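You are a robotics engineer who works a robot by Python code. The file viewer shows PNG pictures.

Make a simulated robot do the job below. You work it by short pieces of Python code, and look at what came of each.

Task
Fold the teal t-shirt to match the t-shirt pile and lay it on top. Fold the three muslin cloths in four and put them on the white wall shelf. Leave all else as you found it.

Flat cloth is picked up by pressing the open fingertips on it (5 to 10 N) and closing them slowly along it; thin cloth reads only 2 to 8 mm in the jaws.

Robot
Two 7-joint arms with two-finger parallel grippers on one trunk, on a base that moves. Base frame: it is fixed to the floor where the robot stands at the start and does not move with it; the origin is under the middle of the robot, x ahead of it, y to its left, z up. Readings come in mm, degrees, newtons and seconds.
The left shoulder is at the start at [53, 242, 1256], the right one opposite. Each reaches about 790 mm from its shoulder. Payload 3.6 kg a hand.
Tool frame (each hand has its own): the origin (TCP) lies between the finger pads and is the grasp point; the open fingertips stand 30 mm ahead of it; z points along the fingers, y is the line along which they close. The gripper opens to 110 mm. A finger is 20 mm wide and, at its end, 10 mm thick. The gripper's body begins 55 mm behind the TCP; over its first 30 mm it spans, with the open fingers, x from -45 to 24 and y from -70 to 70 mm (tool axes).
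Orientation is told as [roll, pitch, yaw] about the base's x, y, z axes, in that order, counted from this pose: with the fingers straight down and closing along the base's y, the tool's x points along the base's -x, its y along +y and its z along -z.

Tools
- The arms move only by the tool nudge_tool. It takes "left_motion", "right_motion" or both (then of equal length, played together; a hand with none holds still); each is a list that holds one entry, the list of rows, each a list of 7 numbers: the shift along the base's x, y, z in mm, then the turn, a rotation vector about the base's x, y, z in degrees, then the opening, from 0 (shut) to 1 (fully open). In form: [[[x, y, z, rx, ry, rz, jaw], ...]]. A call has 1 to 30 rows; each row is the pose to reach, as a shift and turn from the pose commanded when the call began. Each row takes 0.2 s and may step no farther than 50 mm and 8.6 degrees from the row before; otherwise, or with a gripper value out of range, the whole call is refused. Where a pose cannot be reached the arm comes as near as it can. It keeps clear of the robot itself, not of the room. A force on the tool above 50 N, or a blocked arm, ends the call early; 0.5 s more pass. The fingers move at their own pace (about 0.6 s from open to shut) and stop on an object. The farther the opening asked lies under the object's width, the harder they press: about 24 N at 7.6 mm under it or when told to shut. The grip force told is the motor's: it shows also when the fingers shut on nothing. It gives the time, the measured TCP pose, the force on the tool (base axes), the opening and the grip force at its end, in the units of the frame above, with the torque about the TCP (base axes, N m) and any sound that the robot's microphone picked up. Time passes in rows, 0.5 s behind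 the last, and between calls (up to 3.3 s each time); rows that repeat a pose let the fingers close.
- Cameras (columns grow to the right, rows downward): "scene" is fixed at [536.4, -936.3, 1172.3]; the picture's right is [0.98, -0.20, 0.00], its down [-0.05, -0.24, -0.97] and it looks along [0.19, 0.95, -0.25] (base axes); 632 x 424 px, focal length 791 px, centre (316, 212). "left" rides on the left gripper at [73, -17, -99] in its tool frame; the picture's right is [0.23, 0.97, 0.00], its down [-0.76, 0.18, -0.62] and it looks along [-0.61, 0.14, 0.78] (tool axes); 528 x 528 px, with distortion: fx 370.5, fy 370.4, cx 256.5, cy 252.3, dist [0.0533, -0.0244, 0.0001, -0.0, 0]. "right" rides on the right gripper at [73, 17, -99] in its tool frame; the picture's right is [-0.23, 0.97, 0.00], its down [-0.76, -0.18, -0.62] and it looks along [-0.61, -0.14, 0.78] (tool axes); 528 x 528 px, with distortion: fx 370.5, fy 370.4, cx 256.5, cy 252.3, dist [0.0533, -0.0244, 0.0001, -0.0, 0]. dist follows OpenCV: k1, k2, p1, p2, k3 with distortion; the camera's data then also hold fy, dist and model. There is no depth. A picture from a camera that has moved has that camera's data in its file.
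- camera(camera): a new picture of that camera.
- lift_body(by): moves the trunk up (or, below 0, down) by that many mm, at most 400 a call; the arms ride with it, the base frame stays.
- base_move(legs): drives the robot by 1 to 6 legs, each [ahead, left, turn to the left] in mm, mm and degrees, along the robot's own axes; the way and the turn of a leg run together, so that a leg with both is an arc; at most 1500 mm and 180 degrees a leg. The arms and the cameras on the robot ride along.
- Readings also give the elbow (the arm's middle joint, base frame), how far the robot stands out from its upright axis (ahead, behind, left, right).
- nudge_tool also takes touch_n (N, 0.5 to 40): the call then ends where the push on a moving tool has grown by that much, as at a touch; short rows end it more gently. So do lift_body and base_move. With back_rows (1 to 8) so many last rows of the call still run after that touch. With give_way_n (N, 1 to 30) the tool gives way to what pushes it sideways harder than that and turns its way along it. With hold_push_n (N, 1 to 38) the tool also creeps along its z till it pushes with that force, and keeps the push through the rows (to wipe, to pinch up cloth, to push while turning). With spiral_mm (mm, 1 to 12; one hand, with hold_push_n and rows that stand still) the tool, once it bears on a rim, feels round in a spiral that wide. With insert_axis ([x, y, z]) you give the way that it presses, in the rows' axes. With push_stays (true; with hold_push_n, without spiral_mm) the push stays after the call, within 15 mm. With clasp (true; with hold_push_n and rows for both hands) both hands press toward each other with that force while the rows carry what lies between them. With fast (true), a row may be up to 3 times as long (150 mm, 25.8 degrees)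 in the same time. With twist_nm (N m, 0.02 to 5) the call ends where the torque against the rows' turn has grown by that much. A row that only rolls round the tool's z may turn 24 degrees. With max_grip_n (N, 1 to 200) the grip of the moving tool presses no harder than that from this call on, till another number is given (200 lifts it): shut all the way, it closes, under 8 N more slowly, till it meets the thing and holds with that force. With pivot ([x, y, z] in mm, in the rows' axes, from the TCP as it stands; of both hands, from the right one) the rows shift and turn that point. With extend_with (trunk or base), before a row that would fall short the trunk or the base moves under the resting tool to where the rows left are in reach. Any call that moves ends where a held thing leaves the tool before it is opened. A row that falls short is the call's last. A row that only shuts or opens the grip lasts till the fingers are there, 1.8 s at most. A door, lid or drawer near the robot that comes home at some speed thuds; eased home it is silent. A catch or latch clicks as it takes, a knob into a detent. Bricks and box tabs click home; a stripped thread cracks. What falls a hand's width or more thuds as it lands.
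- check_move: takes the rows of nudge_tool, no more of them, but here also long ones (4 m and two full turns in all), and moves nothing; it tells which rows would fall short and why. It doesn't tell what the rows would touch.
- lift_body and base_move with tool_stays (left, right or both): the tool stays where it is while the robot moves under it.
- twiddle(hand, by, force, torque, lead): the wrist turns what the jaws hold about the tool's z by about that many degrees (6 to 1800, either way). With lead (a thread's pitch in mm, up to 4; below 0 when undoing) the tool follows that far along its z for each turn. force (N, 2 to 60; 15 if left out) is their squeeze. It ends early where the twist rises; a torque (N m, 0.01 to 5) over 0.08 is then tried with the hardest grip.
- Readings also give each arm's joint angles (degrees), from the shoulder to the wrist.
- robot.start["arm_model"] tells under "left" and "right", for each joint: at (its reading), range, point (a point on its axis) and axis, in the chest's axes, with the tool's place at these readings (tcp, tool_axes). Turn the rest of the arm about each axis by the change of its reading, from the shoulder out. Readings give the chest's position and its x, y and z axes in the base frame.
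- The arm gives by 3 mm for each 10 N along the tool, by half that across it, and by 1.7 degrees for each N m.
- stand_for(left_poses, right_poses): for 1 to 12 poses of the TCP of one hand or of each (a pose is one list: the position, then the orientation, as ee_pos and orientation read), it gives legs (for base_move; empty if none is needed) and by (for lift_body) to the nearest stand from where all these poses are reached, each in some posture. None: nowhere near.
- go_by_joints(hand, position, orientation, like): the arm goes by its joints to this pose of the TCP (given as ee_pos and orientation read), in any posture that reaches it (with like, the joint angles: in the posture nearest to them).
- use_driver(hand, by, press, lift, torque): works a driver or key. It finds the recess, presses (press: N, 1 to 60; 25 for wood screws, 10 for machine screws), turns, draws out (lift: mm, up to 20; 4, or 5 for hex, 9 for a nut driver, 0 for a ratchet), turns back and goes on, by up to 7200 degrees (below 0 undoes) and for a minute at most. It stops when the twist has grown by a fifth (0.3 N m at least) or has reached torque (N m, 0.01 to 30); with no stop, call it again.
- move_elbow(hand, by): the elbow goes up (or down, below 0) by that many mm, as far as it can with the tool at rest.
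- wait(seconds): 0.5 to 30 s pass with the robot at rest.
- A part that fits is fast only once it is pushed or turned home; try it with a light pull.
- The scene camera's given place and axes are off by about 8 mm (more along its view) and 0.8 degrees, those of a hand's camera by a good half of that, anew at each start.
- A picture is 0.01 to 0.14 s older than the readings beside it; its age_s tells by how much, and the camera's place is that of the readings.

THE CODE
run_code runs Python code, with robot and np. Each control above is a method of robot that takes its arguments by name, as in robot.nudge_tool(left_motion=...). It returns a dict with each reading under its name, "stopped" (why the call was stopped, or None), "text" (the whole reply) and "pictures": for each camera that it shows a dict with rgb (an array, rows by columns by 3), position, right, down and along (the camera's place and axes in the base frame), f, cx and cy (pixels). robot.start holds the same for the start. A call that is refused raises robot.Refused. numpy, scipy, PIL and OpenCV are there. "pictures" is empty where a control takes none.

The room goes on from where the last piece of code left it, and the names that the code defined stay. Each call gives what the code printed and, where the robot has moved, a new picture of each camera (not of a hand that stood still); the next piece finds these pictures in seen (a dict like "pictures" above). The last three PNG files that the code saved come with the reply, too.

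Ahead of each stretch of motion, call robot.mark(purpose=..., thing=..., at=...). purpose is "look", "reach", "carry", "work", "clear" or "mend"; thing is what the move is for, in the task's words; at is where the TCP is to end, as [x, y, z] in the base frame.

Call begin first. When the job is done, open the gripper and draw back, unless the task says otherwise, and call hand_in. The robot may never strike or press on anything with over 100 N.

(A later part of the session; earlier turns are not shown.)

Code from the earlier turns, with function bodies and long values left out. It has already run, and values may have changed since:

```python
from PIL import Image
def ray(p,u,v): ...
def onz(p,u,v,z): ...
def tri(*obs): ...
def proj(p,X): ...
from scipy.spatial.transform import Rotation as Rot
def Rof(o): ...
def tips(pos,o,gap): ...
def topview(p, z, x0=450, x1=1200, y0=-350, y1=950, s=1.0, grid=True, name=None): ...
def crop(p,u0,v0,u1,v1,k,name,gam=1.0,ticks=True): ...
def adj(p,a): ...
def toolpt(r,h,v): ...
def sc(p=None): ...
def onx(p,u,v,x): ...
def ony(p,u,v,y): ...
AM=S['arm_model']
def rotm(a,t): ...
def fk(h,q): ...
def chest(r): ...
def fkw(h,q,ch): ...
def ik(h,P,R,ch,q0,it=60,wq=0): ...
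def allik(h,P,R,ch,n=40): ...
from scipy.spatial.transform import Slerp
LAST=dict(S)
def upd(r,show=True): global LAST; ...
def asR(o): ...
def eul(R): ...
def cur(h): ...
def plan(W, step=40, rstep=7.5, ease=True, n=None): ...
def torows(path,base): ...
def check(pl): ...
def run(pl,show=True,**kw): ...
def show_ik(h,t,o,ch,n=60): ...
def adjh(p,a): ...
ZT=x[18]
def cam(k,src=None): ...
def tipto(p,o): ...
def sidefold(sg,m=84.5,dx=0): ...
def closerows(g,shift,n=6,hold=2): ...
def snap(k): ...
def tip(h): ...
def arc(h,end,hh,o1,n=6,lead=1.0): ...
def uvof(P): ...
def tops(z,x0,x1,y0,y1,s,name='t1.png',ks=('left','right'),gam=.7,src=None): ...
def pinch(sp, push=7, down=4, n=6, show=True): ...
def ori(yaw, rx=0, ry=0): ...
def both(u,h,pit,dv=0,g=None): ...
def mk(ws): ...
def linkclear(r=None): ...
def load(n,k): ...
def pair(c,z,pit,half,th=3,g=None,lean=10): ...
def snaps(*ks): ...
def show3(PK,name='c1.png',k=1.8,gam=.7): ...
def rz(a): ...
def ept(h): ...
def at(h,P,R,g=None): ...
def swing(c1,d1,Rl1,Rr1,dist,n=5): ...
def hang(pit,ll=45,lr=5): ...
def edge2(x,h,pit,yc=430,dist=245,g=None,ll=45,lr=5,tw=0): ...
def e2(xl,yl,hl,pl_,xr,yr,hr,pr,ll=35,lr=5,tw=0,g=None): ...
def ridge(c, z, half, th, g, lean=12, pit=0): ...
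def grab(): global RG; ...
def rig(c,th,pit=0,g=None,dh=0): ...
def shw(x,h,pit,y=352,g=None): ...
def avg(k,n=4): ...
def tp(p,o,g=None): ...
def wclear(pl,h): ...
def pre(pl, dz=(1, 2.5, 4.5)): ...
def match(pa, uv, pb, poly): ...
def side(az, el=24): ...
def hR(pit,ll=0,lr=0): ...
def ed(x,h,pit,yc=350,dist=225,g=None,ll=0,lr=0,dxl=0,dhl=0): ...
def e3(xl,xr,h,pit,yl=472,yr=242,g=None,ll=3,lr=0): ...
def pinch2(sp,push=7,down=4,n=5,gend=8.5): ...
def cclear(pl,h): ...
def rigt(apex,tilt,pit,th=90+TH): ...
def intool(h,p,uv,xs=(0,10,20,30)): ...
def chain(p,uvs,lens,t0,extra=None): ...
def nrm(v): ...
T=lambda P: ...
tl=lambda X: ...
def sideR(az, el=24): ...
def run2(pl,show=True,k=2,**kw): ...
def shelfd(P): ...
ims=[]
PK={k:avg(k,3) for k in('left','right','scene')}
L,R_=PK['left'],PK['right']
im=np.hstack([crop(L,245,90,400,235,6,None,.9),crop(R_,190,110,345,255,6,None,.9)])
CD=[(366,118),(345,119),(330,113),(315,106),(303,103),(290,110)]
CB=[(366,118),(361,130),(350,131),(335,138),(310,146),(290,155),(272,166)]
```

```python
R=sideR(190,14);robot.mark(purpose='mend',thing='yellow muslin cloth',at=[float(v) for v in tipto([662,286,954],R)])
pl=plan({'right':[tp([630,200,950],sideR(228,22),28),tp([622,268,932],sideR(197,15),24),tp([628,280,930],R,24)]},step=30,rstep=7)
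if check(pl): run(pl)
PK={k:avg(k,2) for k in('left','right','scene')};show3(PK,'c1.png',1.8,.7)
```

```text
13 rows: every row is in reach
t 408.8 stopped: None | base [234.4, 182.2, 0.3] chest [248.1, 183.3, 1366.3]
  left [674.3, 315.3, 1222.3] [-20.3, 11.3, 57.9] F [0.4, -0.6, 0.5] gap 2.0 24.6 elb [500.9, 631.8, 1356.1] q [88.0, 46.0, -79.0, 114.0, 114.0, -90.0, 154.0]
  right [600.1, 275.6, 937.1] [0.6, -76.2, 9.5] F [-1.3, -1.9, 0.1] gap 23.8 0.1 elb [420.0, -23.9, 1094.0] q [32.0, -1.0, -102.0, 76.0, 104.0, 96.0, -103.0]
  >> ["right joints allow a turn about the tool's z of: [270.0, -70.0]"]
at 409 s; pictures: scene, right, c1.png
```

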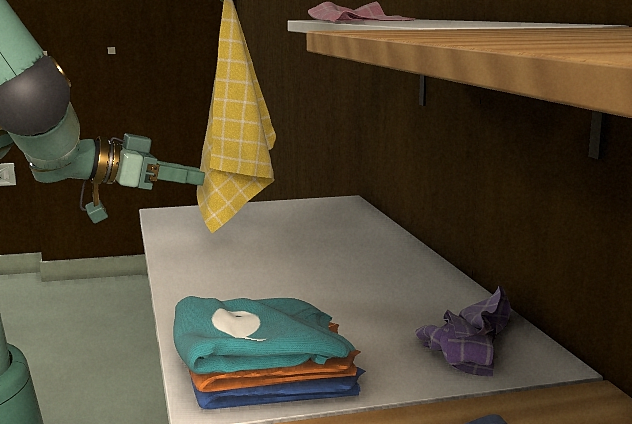

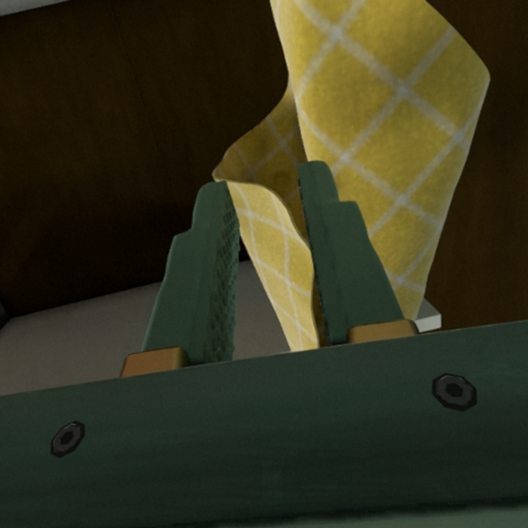

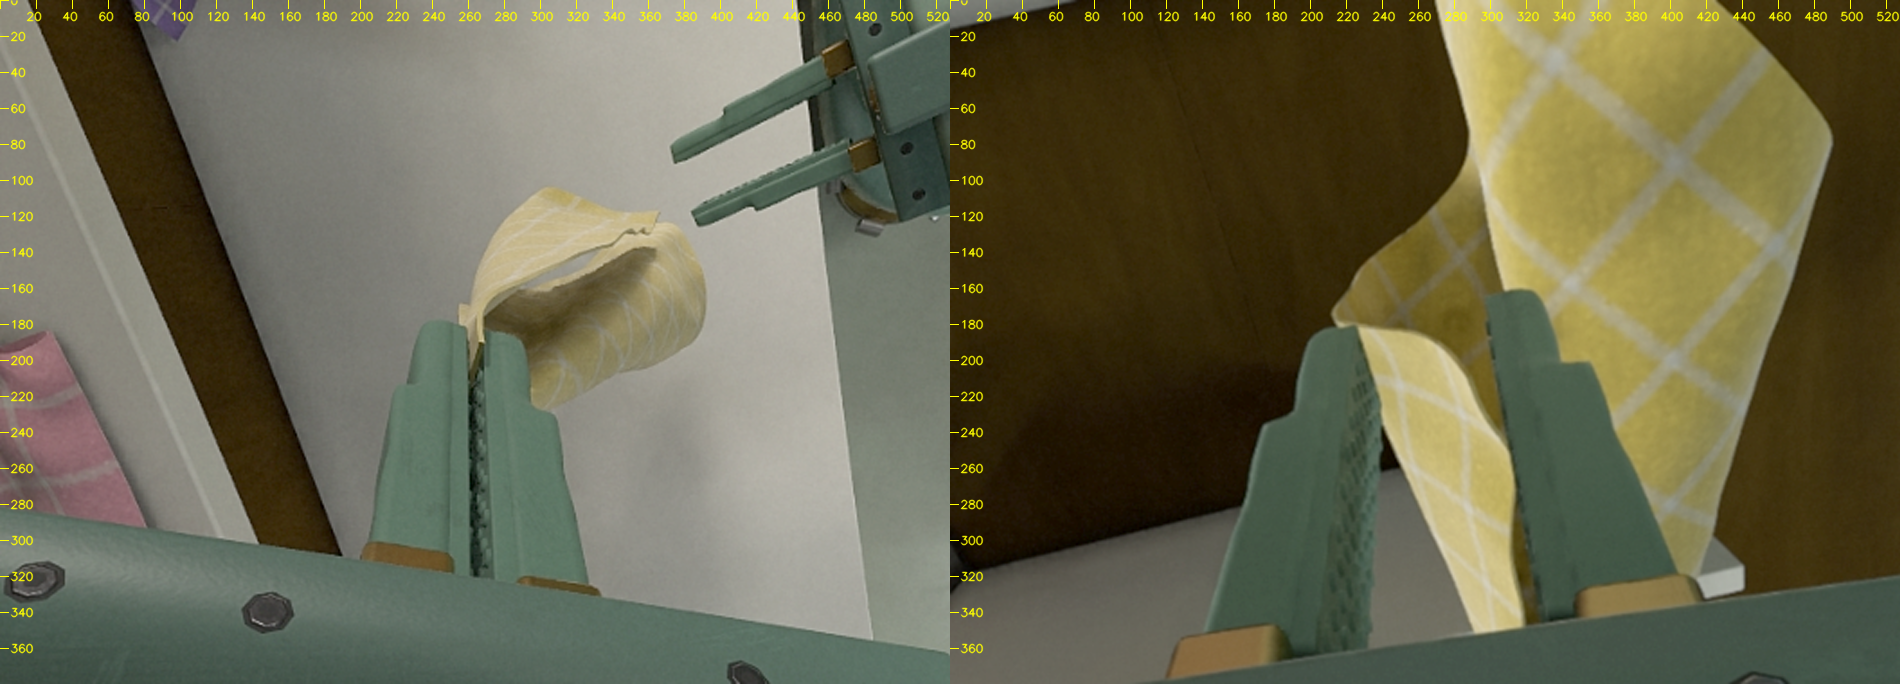

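```python
PK={k:avg(k,3) for k in('left','right','scene')};L,R_,S=PK['left'],PK['right'],PK['scene']
im=np.hstack([crop(L,320,80,410,170,8,None,.9),crop(R_,235,150,325,240,8,None,.9)]);Image.fromarray(im).save('c1.png');crop(S,180,130,260,200,10,'s1.png',.8)
p,Rr,_=cur('right');tl=lambda X:(Rr.T@(np.array(X)-tip('right'))).round(1)
for o in[[(L,366,118),(S,210.5,169)],[(R_,286,204),(S,210.5,169)],[(L,366,118),(R_,286,204)]]:
    X,e=tri(*o);print(X,e,tl(X))
print(proj(L,[tip('right')+Rr@[0,12,0],tip('right')+Rr@[0,-12,0]]).round())
```

```text
[642.  292.3 938.8] [0.4, 0.4] [-12.2   9.1  12.5]
[641.6 289.5 938.9] [0.5, 0.5] [-12.1   6.4  11.6]
[642.5 290.9 938.8] [1.4, 1.4] [-12.2   7.6  12.7]
[[383. 113.]
 [375.  89.]]
at 409 s; pictures: c1.png, s1.png
```

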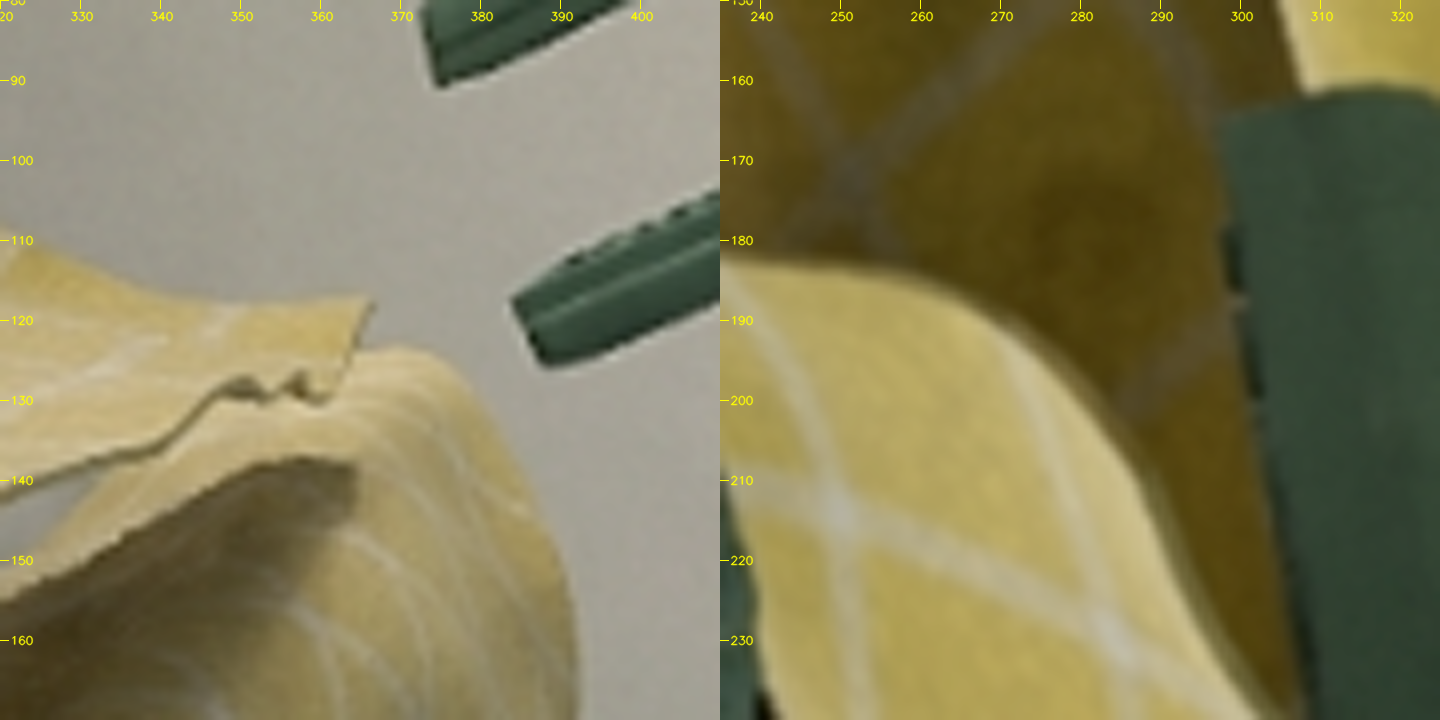

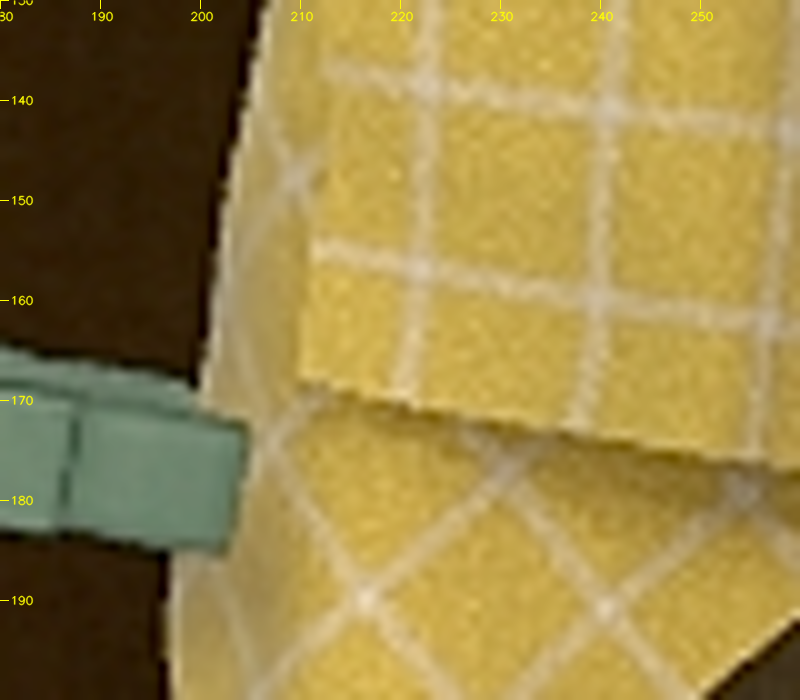

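```python
st=[(-5,0,5),(-8,0.5,13),(-11,1,20),(-17,2.5,25),(-23,3.5,28),(-25,3.5,28.5)]
run({'right':[(p+Rr@s,Rr,24) for s in st]})
PK={k:avg(k,1) for k in('left','right','scene')};L,R_,S=PK['left'],PK['right'],PK['scene']
im=np.hstack([crop(L,310,70,420,180,7,None,.9),crop(R_,215,120,325,230,7,None,.9)]);Image.fromarray(im).save('c1.png');crop(S,180,130,260,200,10,'s1.png',.8);
```

```text
t 410.4 stopped: None | base [234.4, 182.2, 0.3] chest [248.0, 183.2, 1366.3]
  left [674.2, 315.2, 1222.3] [-20.3, 11.3, 57.9] F [0.4, -0.7, 0.5] gap 2.0 24.3 elb [500.9, 631.8, 1356.1] q [88.0, 46.0, -79.0, 114.0, 114.0, -90.0, 154.0]
  right [632.4, 284.9, 954.5] [0.8, -76.1, 9.3] F [-1.2, -1.6, 0.0] gap 23.8 0.0 elb [434.9, -18.3, 1102.9] q [35.0, -2.0, -99.0, 75.0, 108.0, 92.0, -104.0]
  >> ["right joints allow a turn about the tool's z of: [280.0, -90.0]"]
at 411 s; pictures: scene, right, c1.png, s1.png
```

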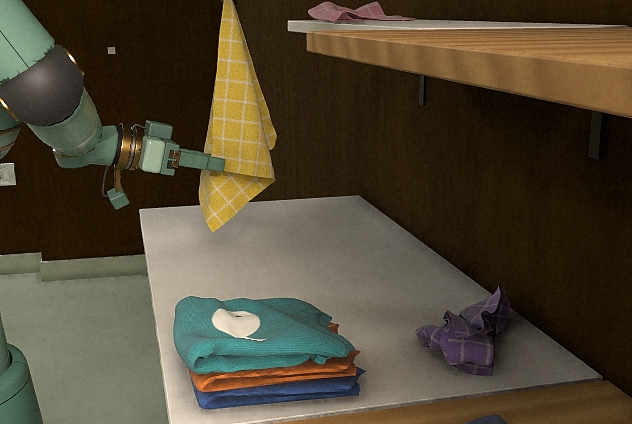

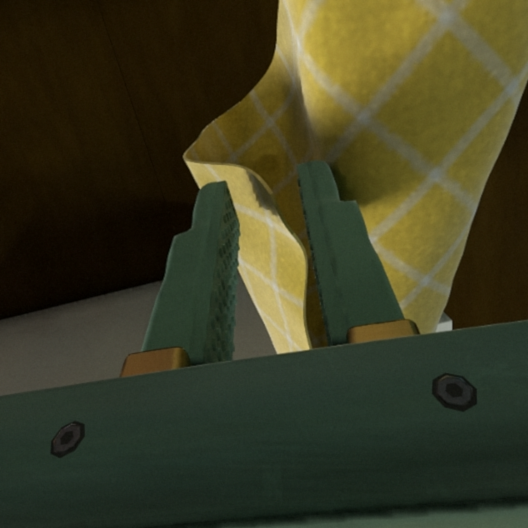

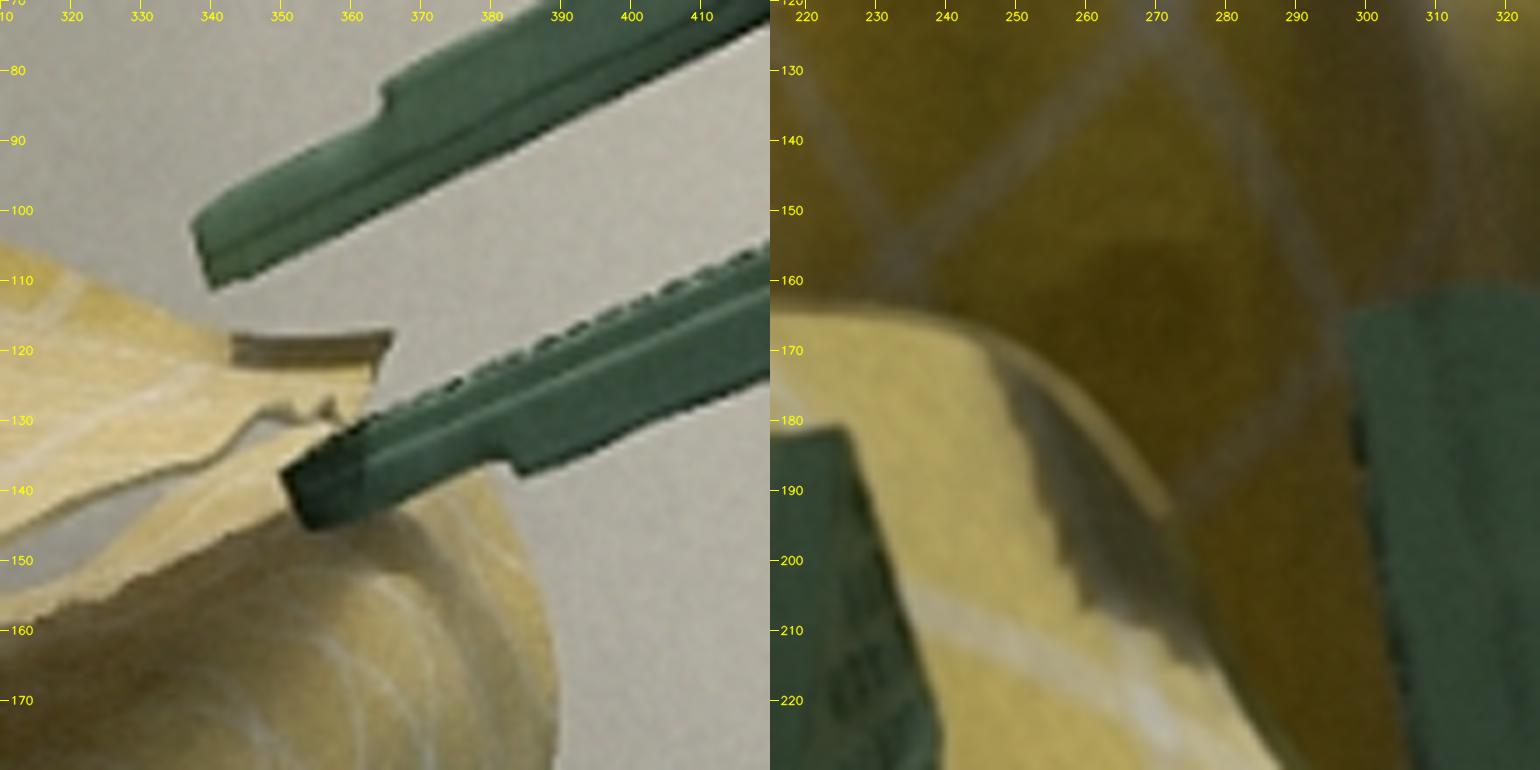

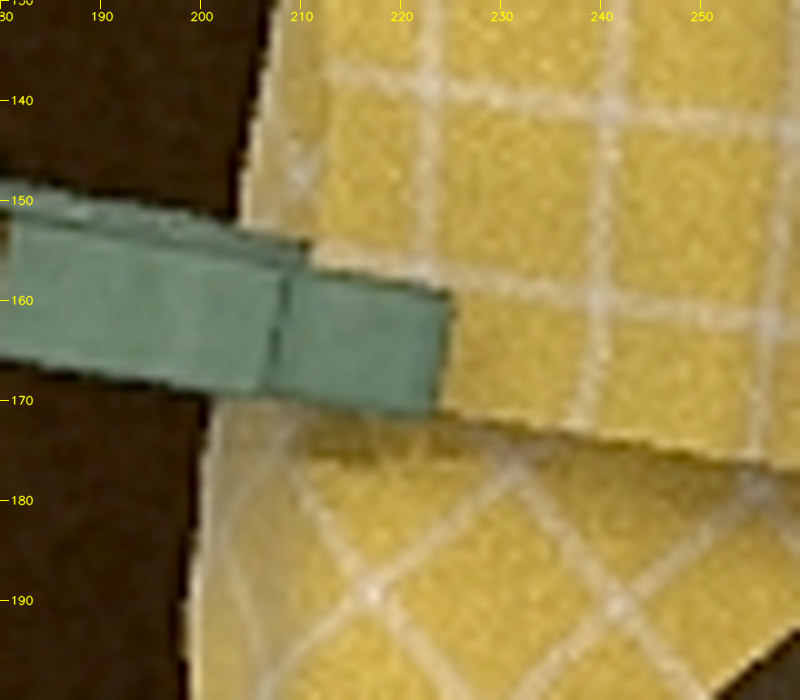

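```python
p,Rr,_=cur('right');run({'right':[(p,Rr,0)]},max_grip_n=20)
EP={'left':np.array([9,0,29.]),'right':np.array([0,0,20.])}
def hL(pit,ll=45,tw=0): return ori(90+tw,-ll,pit)
for ll,tw in[(45,0),(45,-10),(52,0)]:
    W=swing([668,215,1215],[0,1,0],hL(-12,ll,tw),ori(90,0,-12),dist=242);pl=plan(W,step=28,rstep=6.5);print(ll,tw,end=' ');check(pl)
print([round(float(np.linalg.norm(a[0]+a[1]@EP['left']-b[0]-b[1]@EP['right']))) for a,b in zip(pl['left'],pl['right'])],wclear(pl,'right'))
```

```text
t 411.5 stopped: None | base [234.4, 182.2, 0.3] chest [248.0, 183.2, 1366.2]
  left [674.2, 315.3, 1222.3] [-20.3, 11.3, 57.9] F [0.4, -0.6, 0.6] gap 2.0 23.6 elb [500.9, 631.8, 1356.1] q [88.0, 46.0, -79.0, 114.0, 114.0, -90.0, 154.0]
  right [632.3, 284.8, 954.0] [0.7, -76.1, 9.4] F [-1.3, -1.8, 0.2] gap 2.0 23.8 elb [434.9, -18.3, 1102.9] q [35.0, -2.0, -99.0, 75.0, 108.0, 92.0, -104.0]
  >> ["right joints allow a turn about the tool's z of: [280.0, -90.0]"]
45 0 17 rows: right hand would fall short: row 9, 10, 11, 12, 13, 14, 15, 16, 17 (row 9: joint 5, 7 at its end (1 is at the shoulder); short by 17.0 mm and 5.0 degrees; another posture of the arm reaches the last pose; with extend_with the robot looks for a place from which the rows are in reach)
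45 -10 17 rows: right hand would fall short: row 9, 10, 11, 12, 13, 14, 15, 16, 17 (row 9: joint 5, 7 at its end (1 is at the shoulder); short by 17.0 mm and 5.0 degrees; another posture of the arm reaches the last pose; with extend_with the robot looks for a place from which the rows are in reach)
52 0 17 rows: right hand would fall short: row 9, 10, 11, 12, 13, 14, 15, 16, 17 (row 9: joint 5, 7 at its end (1 is at the shoulder); short by 17.0 mm and 5.0 degrees; another posture of the arm reaches the last pose; with extend_with the robot looks for a place from which the rows are in reach)
[246, 239, 233, 230, 229, 230, 230, 229, 230, 230, 229, 229, 230, 232, 236, 240, 242] 211.0
at 412 s; pictures: scene, right
```

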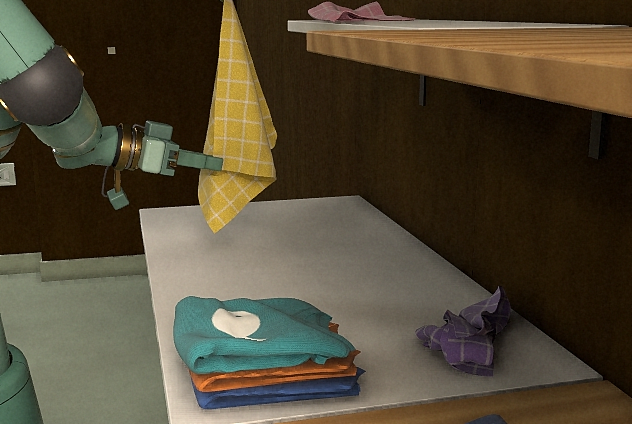

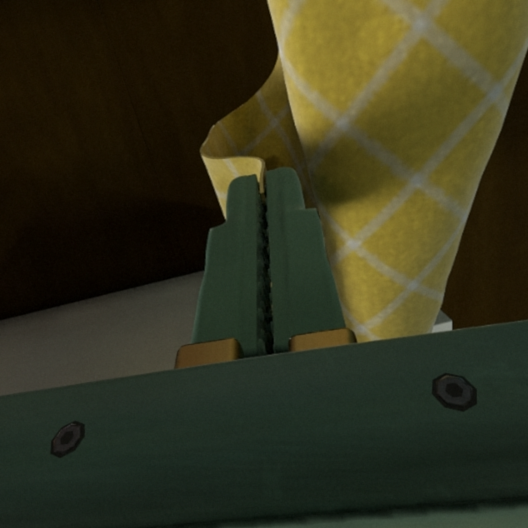

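```python
import inspect
PK={k:avg(k,2) for k in('scene','left','right')}
Image.fromarray(PK['scene']['rgb']).resize((1264,848),Image.LANCZOS).save('s.png')
Image.fromarray(np.hstack([PK['left']['rgb'],PK['right']['rgb']])).save('h.png')
print(LAST['text'])
print(ept('left'),ept('right'))
for h in('left','right'): print(h,np.round(cur(h)[1],2), AM[h]['range'])
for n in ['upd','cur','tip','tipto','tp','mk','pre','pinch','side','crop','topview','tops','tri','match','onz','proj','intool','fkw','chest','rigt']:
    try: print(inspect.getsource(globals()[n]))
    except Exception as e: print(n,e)
```

```text
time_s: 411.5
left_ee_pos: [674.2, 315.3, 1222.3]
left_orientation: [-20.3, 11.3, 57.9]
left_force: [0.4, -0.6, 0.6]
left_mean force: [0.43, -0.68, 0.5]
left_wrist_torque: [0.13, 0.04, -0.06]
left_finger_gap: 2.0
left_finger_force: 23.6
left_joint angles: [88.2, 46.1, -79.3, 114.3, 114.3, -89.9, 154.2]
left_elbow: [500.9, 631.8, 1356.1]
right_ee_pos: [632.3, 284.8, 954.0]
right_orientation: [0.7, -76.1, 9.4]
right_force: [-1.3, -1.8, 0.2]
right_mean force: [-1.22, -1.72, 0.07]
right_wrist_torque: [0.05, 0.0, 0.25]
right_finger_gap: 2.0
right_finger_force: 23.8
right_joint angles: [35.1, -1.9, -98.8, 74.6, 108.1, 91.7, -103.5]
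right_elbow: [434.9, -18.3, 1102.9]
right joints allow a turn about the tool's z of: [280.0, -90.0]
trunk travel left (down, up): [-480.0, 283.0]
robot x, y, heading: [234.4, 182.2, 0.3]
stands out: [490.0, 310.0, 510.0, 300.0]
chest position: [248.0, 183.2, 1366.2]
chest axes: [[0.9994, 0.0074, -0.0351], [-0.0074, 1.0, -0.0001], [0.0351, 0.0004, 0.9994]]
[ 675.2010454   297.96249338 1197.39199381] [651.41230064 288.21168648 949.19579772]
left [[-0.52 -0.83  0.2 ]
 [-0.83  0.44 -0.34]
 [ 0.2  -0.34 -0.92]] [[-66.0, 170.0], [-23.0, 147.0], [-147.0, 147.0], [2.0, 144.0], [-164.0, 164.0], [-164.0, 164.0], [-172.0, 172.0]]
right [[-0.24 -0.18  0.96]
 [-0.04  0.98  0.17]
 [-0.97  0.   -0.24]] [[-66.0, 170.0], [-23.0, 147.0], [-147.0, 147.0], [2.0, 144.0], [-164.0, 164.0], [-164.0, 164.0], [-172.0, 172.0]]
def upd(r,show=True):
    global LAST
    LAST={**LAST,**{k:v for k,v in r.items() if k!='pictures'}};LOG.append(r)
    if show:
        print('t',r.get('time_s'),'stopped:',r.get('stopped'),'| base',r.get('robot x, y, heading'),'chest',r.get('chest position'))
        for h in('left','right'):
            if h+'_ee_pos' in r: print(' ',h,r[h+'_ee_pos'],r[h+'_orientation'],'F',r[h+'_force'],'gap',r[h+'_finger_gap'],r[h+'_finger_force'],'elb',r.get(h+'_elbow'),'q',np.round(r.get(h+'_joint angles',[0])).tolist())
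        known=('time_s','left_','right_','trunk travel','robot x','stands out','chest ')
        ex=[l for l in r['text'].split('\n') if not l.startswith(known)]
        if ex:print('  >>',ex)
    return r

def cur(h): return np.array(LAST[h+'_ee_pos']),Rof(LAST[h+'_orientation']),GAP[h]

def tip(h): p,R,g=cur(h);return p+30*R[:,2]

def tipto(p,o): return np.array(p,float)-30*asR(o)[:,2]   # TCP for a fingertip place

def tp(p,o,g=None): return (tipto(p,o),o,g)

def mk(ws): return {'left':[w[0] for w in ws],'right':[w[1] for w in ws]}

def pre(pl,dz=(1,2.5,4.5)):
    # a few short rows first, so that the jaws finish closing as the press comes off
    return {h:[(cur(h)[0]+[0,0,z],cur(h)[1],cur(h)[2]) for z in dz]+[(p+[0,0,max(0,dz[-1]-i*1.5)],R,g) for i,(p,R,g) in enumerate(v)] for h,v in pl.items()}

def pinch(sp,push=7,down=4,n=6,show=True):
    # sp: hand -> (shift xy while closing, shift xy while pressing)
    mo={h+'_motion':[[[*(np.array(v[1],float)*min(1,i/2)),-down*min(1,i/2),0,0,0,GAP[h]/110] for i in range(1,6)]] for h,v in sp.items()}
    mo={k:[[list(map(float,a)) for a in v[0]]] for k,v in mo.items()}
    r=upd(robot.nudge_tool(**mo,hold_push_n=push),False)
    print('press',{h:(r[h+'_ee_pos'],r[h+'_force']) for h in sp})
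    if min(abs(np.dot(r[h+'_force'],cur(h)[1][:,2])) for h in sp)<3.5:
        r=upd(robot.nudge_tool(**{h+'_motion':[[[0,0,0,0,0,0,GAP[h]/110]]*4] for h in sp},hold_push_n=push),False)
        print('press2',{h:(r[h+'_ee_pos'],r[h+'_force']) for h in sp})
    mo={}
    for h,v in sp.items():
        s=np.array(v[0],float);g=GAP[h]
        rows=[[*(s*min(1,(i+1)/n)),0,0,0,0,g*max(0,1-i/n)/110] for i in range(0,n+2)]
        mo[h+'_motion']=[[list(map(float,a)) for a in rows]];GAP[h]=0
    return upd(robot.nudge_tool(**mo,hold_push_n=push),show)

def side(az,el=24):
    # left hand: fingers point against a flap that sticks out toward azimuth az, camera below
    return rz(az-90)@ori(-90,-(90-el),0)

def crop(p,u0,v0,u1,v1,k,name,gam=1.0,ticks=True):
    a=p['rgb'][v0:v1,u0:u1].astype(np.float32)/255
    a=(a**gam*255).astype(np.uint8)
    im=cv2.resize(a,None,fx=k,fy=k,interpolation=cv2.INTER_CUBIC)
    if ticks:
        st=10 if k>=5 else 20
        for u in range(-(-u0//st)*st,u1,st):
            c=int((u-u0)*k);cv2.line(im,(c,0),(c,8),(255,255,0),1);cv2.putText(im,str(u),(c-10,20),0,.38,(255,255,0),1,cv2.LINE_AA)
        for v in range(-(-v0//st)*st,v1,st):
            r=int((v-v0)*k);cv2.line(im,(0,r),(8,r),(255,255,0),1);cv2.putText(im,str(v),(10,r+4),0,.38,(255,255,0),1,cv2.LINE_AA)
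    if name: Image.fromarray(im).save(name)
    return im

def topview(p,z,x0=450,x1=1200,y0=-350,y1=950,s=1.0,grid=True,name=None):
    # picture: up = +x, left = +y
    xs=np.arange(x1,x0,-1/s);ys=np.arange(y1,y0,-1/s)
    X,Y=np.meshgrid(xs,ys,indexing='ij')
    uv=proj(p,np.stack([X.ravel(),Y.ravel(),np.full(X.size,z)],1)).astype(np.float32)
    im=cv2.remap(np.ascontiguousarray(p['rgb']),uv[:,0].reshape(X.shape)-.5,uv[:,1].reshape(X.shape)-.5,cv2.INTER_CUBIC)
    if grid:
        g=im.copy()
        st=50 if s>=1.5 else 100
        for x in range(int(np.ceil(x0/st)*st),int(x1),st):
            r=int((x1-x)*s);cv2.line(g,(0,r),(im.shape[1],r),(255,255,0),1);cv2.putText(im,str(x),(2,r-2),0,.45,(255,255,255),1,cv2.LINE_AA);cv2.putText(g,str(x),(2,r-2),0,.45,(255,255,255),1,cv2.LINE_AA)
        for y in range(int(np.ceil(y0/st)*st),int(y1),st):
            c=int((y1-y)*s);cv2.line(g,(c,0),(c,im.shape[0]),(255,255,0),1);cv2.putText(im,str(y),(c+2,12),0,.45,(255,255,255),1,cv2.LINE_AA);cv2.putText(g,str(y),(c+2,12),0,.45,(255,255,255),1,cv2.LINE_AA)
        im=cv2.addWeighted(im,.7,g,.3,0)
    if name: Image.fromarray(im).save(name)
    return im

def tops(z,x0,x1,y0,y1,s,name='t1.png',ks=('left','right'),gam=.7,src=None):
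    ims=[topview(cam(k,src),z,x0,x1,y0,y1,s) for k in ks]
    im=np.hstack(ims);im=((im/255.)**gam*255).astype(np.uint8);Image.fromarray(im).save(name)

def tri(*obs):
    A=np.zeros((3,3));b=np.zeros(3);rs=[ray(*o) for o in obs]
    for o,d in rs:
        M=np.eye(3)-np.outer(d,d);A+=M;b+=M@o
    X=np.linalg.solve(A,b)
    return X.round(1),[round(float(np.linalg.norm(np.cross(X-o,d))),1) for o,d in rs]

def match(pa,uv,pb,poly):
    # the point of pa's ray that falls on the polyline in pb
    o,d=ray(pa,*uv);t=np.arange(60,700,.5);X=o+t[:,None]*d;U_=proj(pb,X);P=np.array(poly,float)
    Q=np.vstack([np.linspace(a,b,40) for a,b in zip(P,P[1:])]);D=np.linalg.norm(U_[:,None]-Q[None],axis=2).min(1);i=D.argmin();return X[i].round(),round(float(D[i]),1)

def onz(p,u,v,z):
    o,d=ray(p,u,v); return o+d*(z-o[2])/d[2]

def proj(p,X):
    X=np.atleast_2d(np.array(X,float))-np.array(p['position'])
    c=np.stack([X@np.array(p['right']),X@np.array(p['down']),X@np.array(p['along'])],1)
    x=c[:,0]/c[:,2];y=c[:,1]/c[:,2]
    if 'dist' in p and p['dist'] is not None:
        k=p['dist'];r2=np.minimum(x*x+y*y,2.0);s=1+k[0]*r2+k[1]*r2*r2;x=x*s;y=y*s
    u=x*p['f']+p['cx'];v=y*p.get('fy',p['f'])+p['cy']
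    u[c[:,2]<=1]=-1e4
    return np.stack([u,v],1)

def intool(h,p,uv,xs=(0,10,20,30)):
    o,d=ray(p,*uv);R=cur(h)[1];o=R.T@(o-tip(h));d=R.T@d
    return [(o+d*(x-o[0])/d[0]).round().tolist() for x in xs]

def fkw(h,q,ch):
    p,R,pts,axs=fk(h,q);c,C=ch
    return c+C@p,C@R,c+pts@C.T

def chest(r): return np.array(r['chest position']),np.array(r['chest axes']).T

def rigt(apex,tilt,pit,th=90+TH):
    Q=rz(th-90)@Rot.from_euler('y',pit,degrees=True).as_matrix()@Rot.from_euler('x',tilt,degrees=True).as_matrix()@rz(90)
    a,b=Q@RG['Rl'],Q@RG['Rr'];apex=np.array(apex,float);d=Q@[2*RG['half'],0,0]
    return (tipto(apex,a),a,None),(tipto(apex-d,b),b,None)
at 412 s; pictures: s.png, h.png
```

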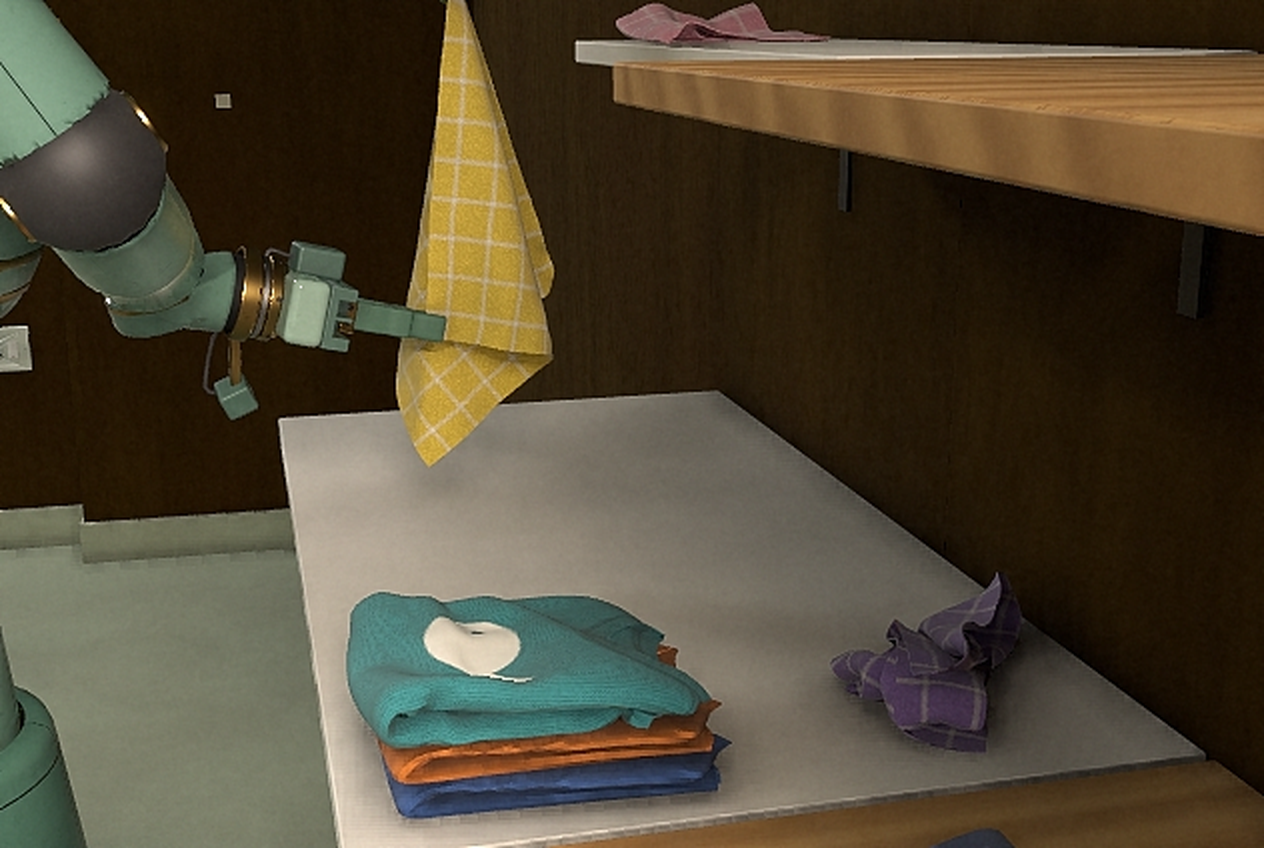

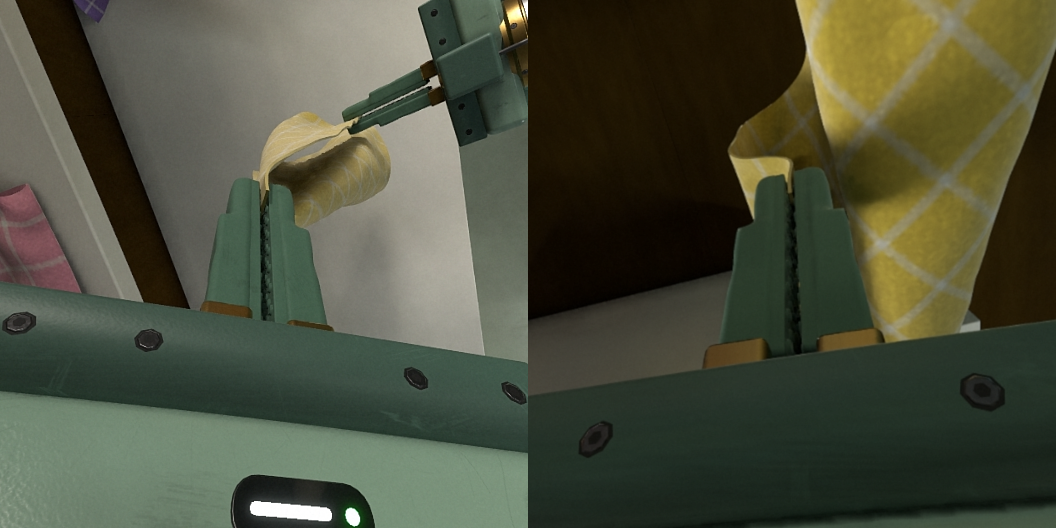

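View /tmp

```text
4.0K	/tmp
```

```python
def swing2(c1,Rl1,Rrs,phis,dist,ts=None,L=232):
    a,b=ept('left'),ept('right');a1=np.array(c1)+[0,dist/2,0]
    sl=Slerp([0,1],Rot.from_matrix([cur('left')[1],Rl1]));ws=[];n=len(Rrs)
    for i,(R,ph) in enumerate(zip(Rrs,phis)):
        t=(i+1)/n;A=a+(a1-a)*t;l=dist if i==n-1 else L
        B=A-l*np.array([0,np.sin(np.radians(ph)),np.cos(np.radians(ph))])
        ws.append((at('left',A,sl(t).as_matrix()),at('right',B,R)))
    return mk(ws)
cands={
 'a':([sideR(228,22),sideR(264,32),sideR(270,55),ori(90,0,-12)],[12,30,58,90]),
 'b':([sideR(228,22),sideR(264,30),sideR(270,38),sideR(270,62),ori(90,0,-12)],[5,12,30,60,90]),
 'c':([sideR(215,35),sideR(245,50),sideR(265,68),ori(90,0,-12)],[12,30,58,90]),
 'd':([sideR(200,40),sideR(225,60),sideR(255,75),ori(90,0,-12)],[12,30,58,90]),
}
PL={}
for k,(Rs,ph) in cands.items():
    pl=plan(swing2([668,215,1215],hL(-12,45),Rs,ph,242),step=35);PL[k]=pl
    print(k);check(pl);print(wclear(pl,'right'),cclear(pl,'right'))
```

```text
a
20 rows: every row is in reach
84.0 122.0
b
21 rows: every row is in reach
71.0 121.0
c
18 rows: right hand would fall short: row 11, 12, 13, 14, 15, 16, 17 (row 11: joint 3, 5 at its end (1 is at the shoulder); short by 19.0 mm and 6.0 degrees; another posture of the arm reaches the last pose; with extend_with the robot looks for a place from which the rows are in reach)
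110.0 133.0
d
18 rows: right hand would fall short: row 8, 9, 10, 11, 12, 13, 14, 15, 16, 17, 18 (row 8: joint 5, 7 at its end (1 is at the shoulder); short by 19.0 mm and 8.0 degrees; another posture of the arm reaches the last pose; with extend_with the robot looks for a place from which the rows are in reach)
124.0 148.0
at 412 s; pictures: scene
```

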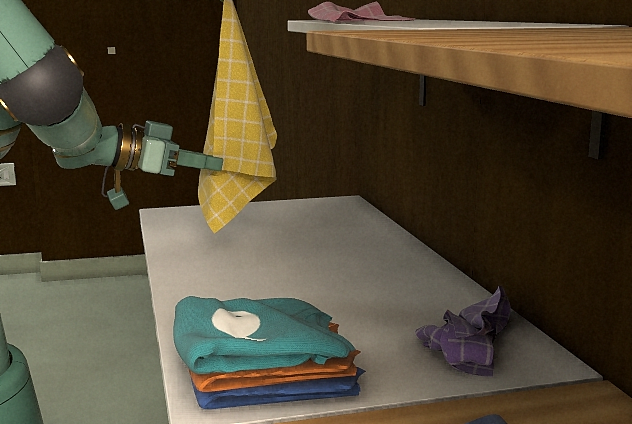

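```python
robot.mark(purpose='work',thing='yellow muslin cloth',at=[668,94,1235])
r=run(PL['a'])
print(ept('left'),ept('right'),linkclear())
```

```text
t 416.7 stopped: None | base [234.4, 182.2, 0.3] chest [247.8, 183.0, 1367.0]
  left [665.5, 362.7, 1228.7] [-17.1, 44.1, 78.1] F [0.5, -2.1, 1.4] gap 2.0 23.4 elb [424.1, 691.9, 1326.9] q [74.0, 63.0, -70.0, 114.0, 128.0, -67.0, 146.0]
  right [664.5, 93.7, 1235.2] [-12.1, -0.1, 90.2] F [-0.5, -0.3, -0.1] gap 2.0 23.6 elb [510.1, -140.1, 1548.9] q [132.0, 20.0, -128.0, 111.0, 127.0, -67.0, 5.0]
  >> ["left joints allow a turn about the tool's z of: [360.0, -30.0]", "right joints allow a turn about the tool's z of: [190.0, -230.0]"]
[ 668.5336498   335.74266238 1215.05819229] [ 668.69222658   93.74876496 1215.64436505] {'left': 116, 'right': 142}
at 417 s; pictures: scene, right, left
```

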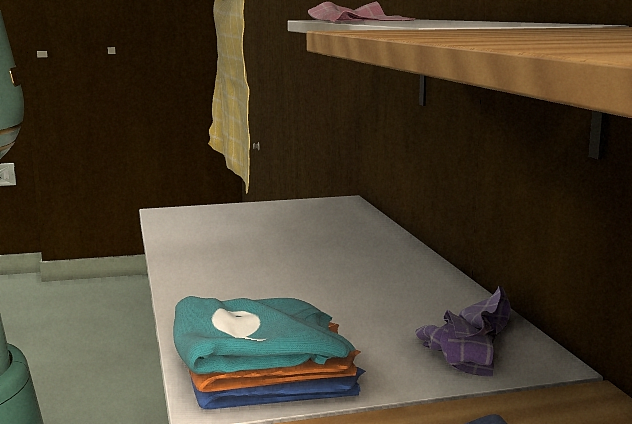

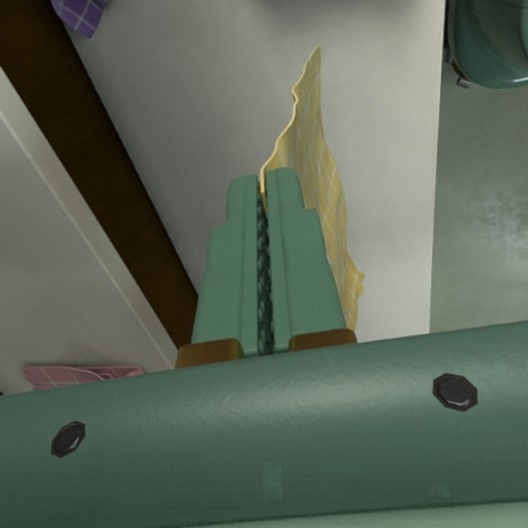

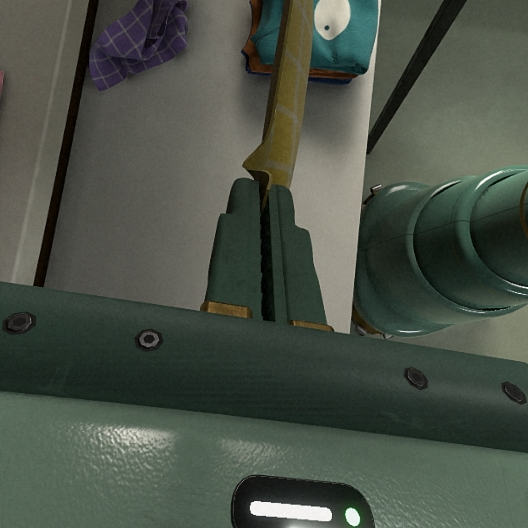

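```python
robot.mark(purpose='work',thing='yellow muslin cloth',at=[516,134,925])
r=upd(robot.base_move(legs=[[-148,40,0]]),False)
r=upd(robot.lift_body(by=-305))
print(ept('left'),ept('right'))
def e4(xl,xr,h,pit,yl,yr,g=None,ll=45,tw=0,dhl=0):
    return at('left',[xl,yl,ZT+h+dhl],hL(pit,ll,tw),g),at('right',[xr,yr,ZT+h],ori(90,0,pit),g)
yl,yr=376,133
W1=[e4(545,552,155,-14,yl,yr),e4(610,618,135,-17,yl+1,yr+1),e4(780,788,120,-24,yl+5,yr+5)]
W2=[e4(736,744,110,-32,yl+4,yr+4),e4(691,699,85,-40,yl+3,yr+3),e4(649,657,51,-46,yl+2,yr+2),e4(596,604,21,-50,yl,yr)]
check(plan(mk(W1),step=35));check(plan(mk(W1+W2),step=35))
```

```text
t 423.6 stopped: None | base [90.2, 222.5, 0.0] chest [189.4, 222.6, 1062.5]
  left [518.4, 401.4, 924.4] [-17.3, 44.0, 77.9] F [0.9, -2.0, 0.9] gap 2.0 24.1 elb [307.2, 758.0, 1014.0] q [75.0, 74.0, -56.0, 133.0, 123.0, -65.0, 155.0]
  right [516.8, 132.7, 930.7] [-12.0, -0.1, 90.2] F [-0.8, -0.1, 0.2] gap 2.0 23.9 elb [453.1, -140.2, 1214.0] q [141.0, 28.0, -113.0, 129.0, 123.0, -81.0, 28.0]
[521.44344411 374.4556176  910.73479949] [520.9580893  132.74865851 911.13707778]
10 rows: every row is in reach
16 rows: every row is in reach
at 424 s; pictures: scene, right, left
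```

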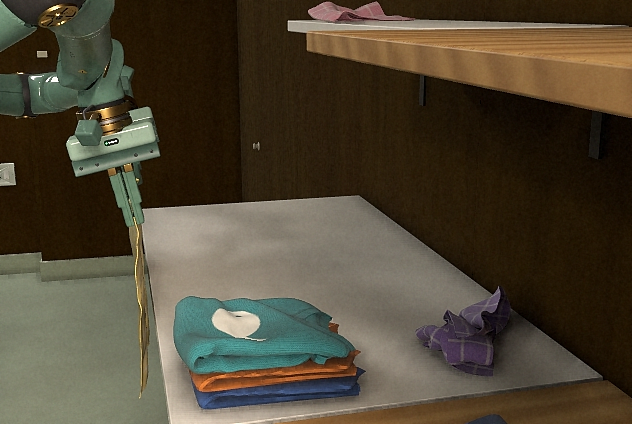

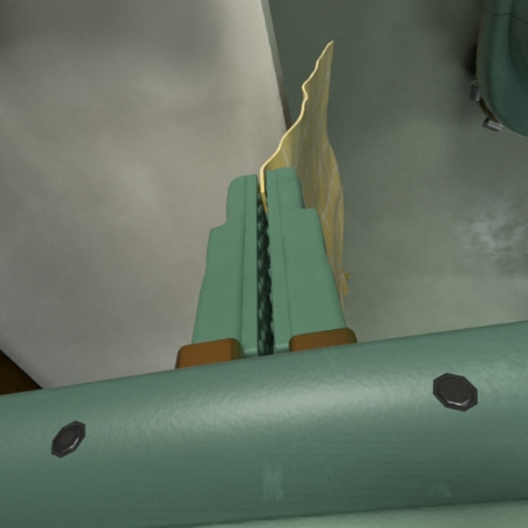

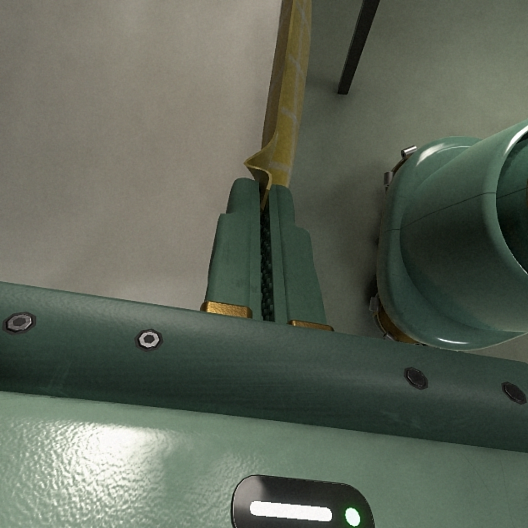

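```python
def lowpts(p,R,g,h):
    B=[[x,y,z] for x in(-45,24) for y in(-70,70) for z in(-55,-85)]
    F=[[x,s*(g/2+y),30] for x in(-10,10) for s in(-1,1) for y in(0,10)]
    return (p+np.array(B)@R.T)[:,2].min(),(p+np.array(F)@R.T)[:,2].min()
for w in W2[-2:]:
    print([np.round(np.array(lowpts(a[0],a[1],15,h))-ZT,1) for a,h in zip(w,('left','right'))])
robot.mark(purpose='work',thing='yellow muslin cloth',at=[780,138,902])
r=run(plan(mk(W1),step=30))
print(ept('left'),ept('right'))
PK={k:avg(k,2) for k in('scene','left','right')}
im=np.hstack([topview(PK[k],ZT+2,500,880,60,460,1.5) for k in('left','right','scene')]);Image.fromarray(im).save('t1.png')
```

```text
[array([15.4, 28.6]), array([52.7, 31.5])]
[array([-19. ,  -1.5]), array([15.6,  1.2])]
t 426.9 stopped: None | base [90.2, 222.5, 0.0] chest [189.8, 222.6, 1062.4]
  left [773.9, 407.7, 894.6] [-32.1, 40.4, 68.1] F [0.6, -2.2, 1.2] gap 2.0 24.3 elb [451.0, 640.2, 970.0] q [83.0, 38.0, -56.0, 72.0, 122.0, -77.0, 123.0]
  right [779.7, 137.8, 899.7] [-24.1, 0.0, 89.9] F [-1.0, -0.4, -0.1] gap 2.0 24.0 elb [511.9, -76.8, 1118.0] q [119.0, 16.0, -109.0, 74.0, 108.0, -78.0, -7.0]
  >> ["left joints allow a turn about the tool's z of: [300.0, -70.0]", "right joints allow a turn about the tool's z of: [190.0, -160.0]"]
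[779.70334068 380.81973903 881.72472108] [787.86659677 137.78574659 881.44331646]
at 427 s; pictures: scene, right, left, t1.png
```

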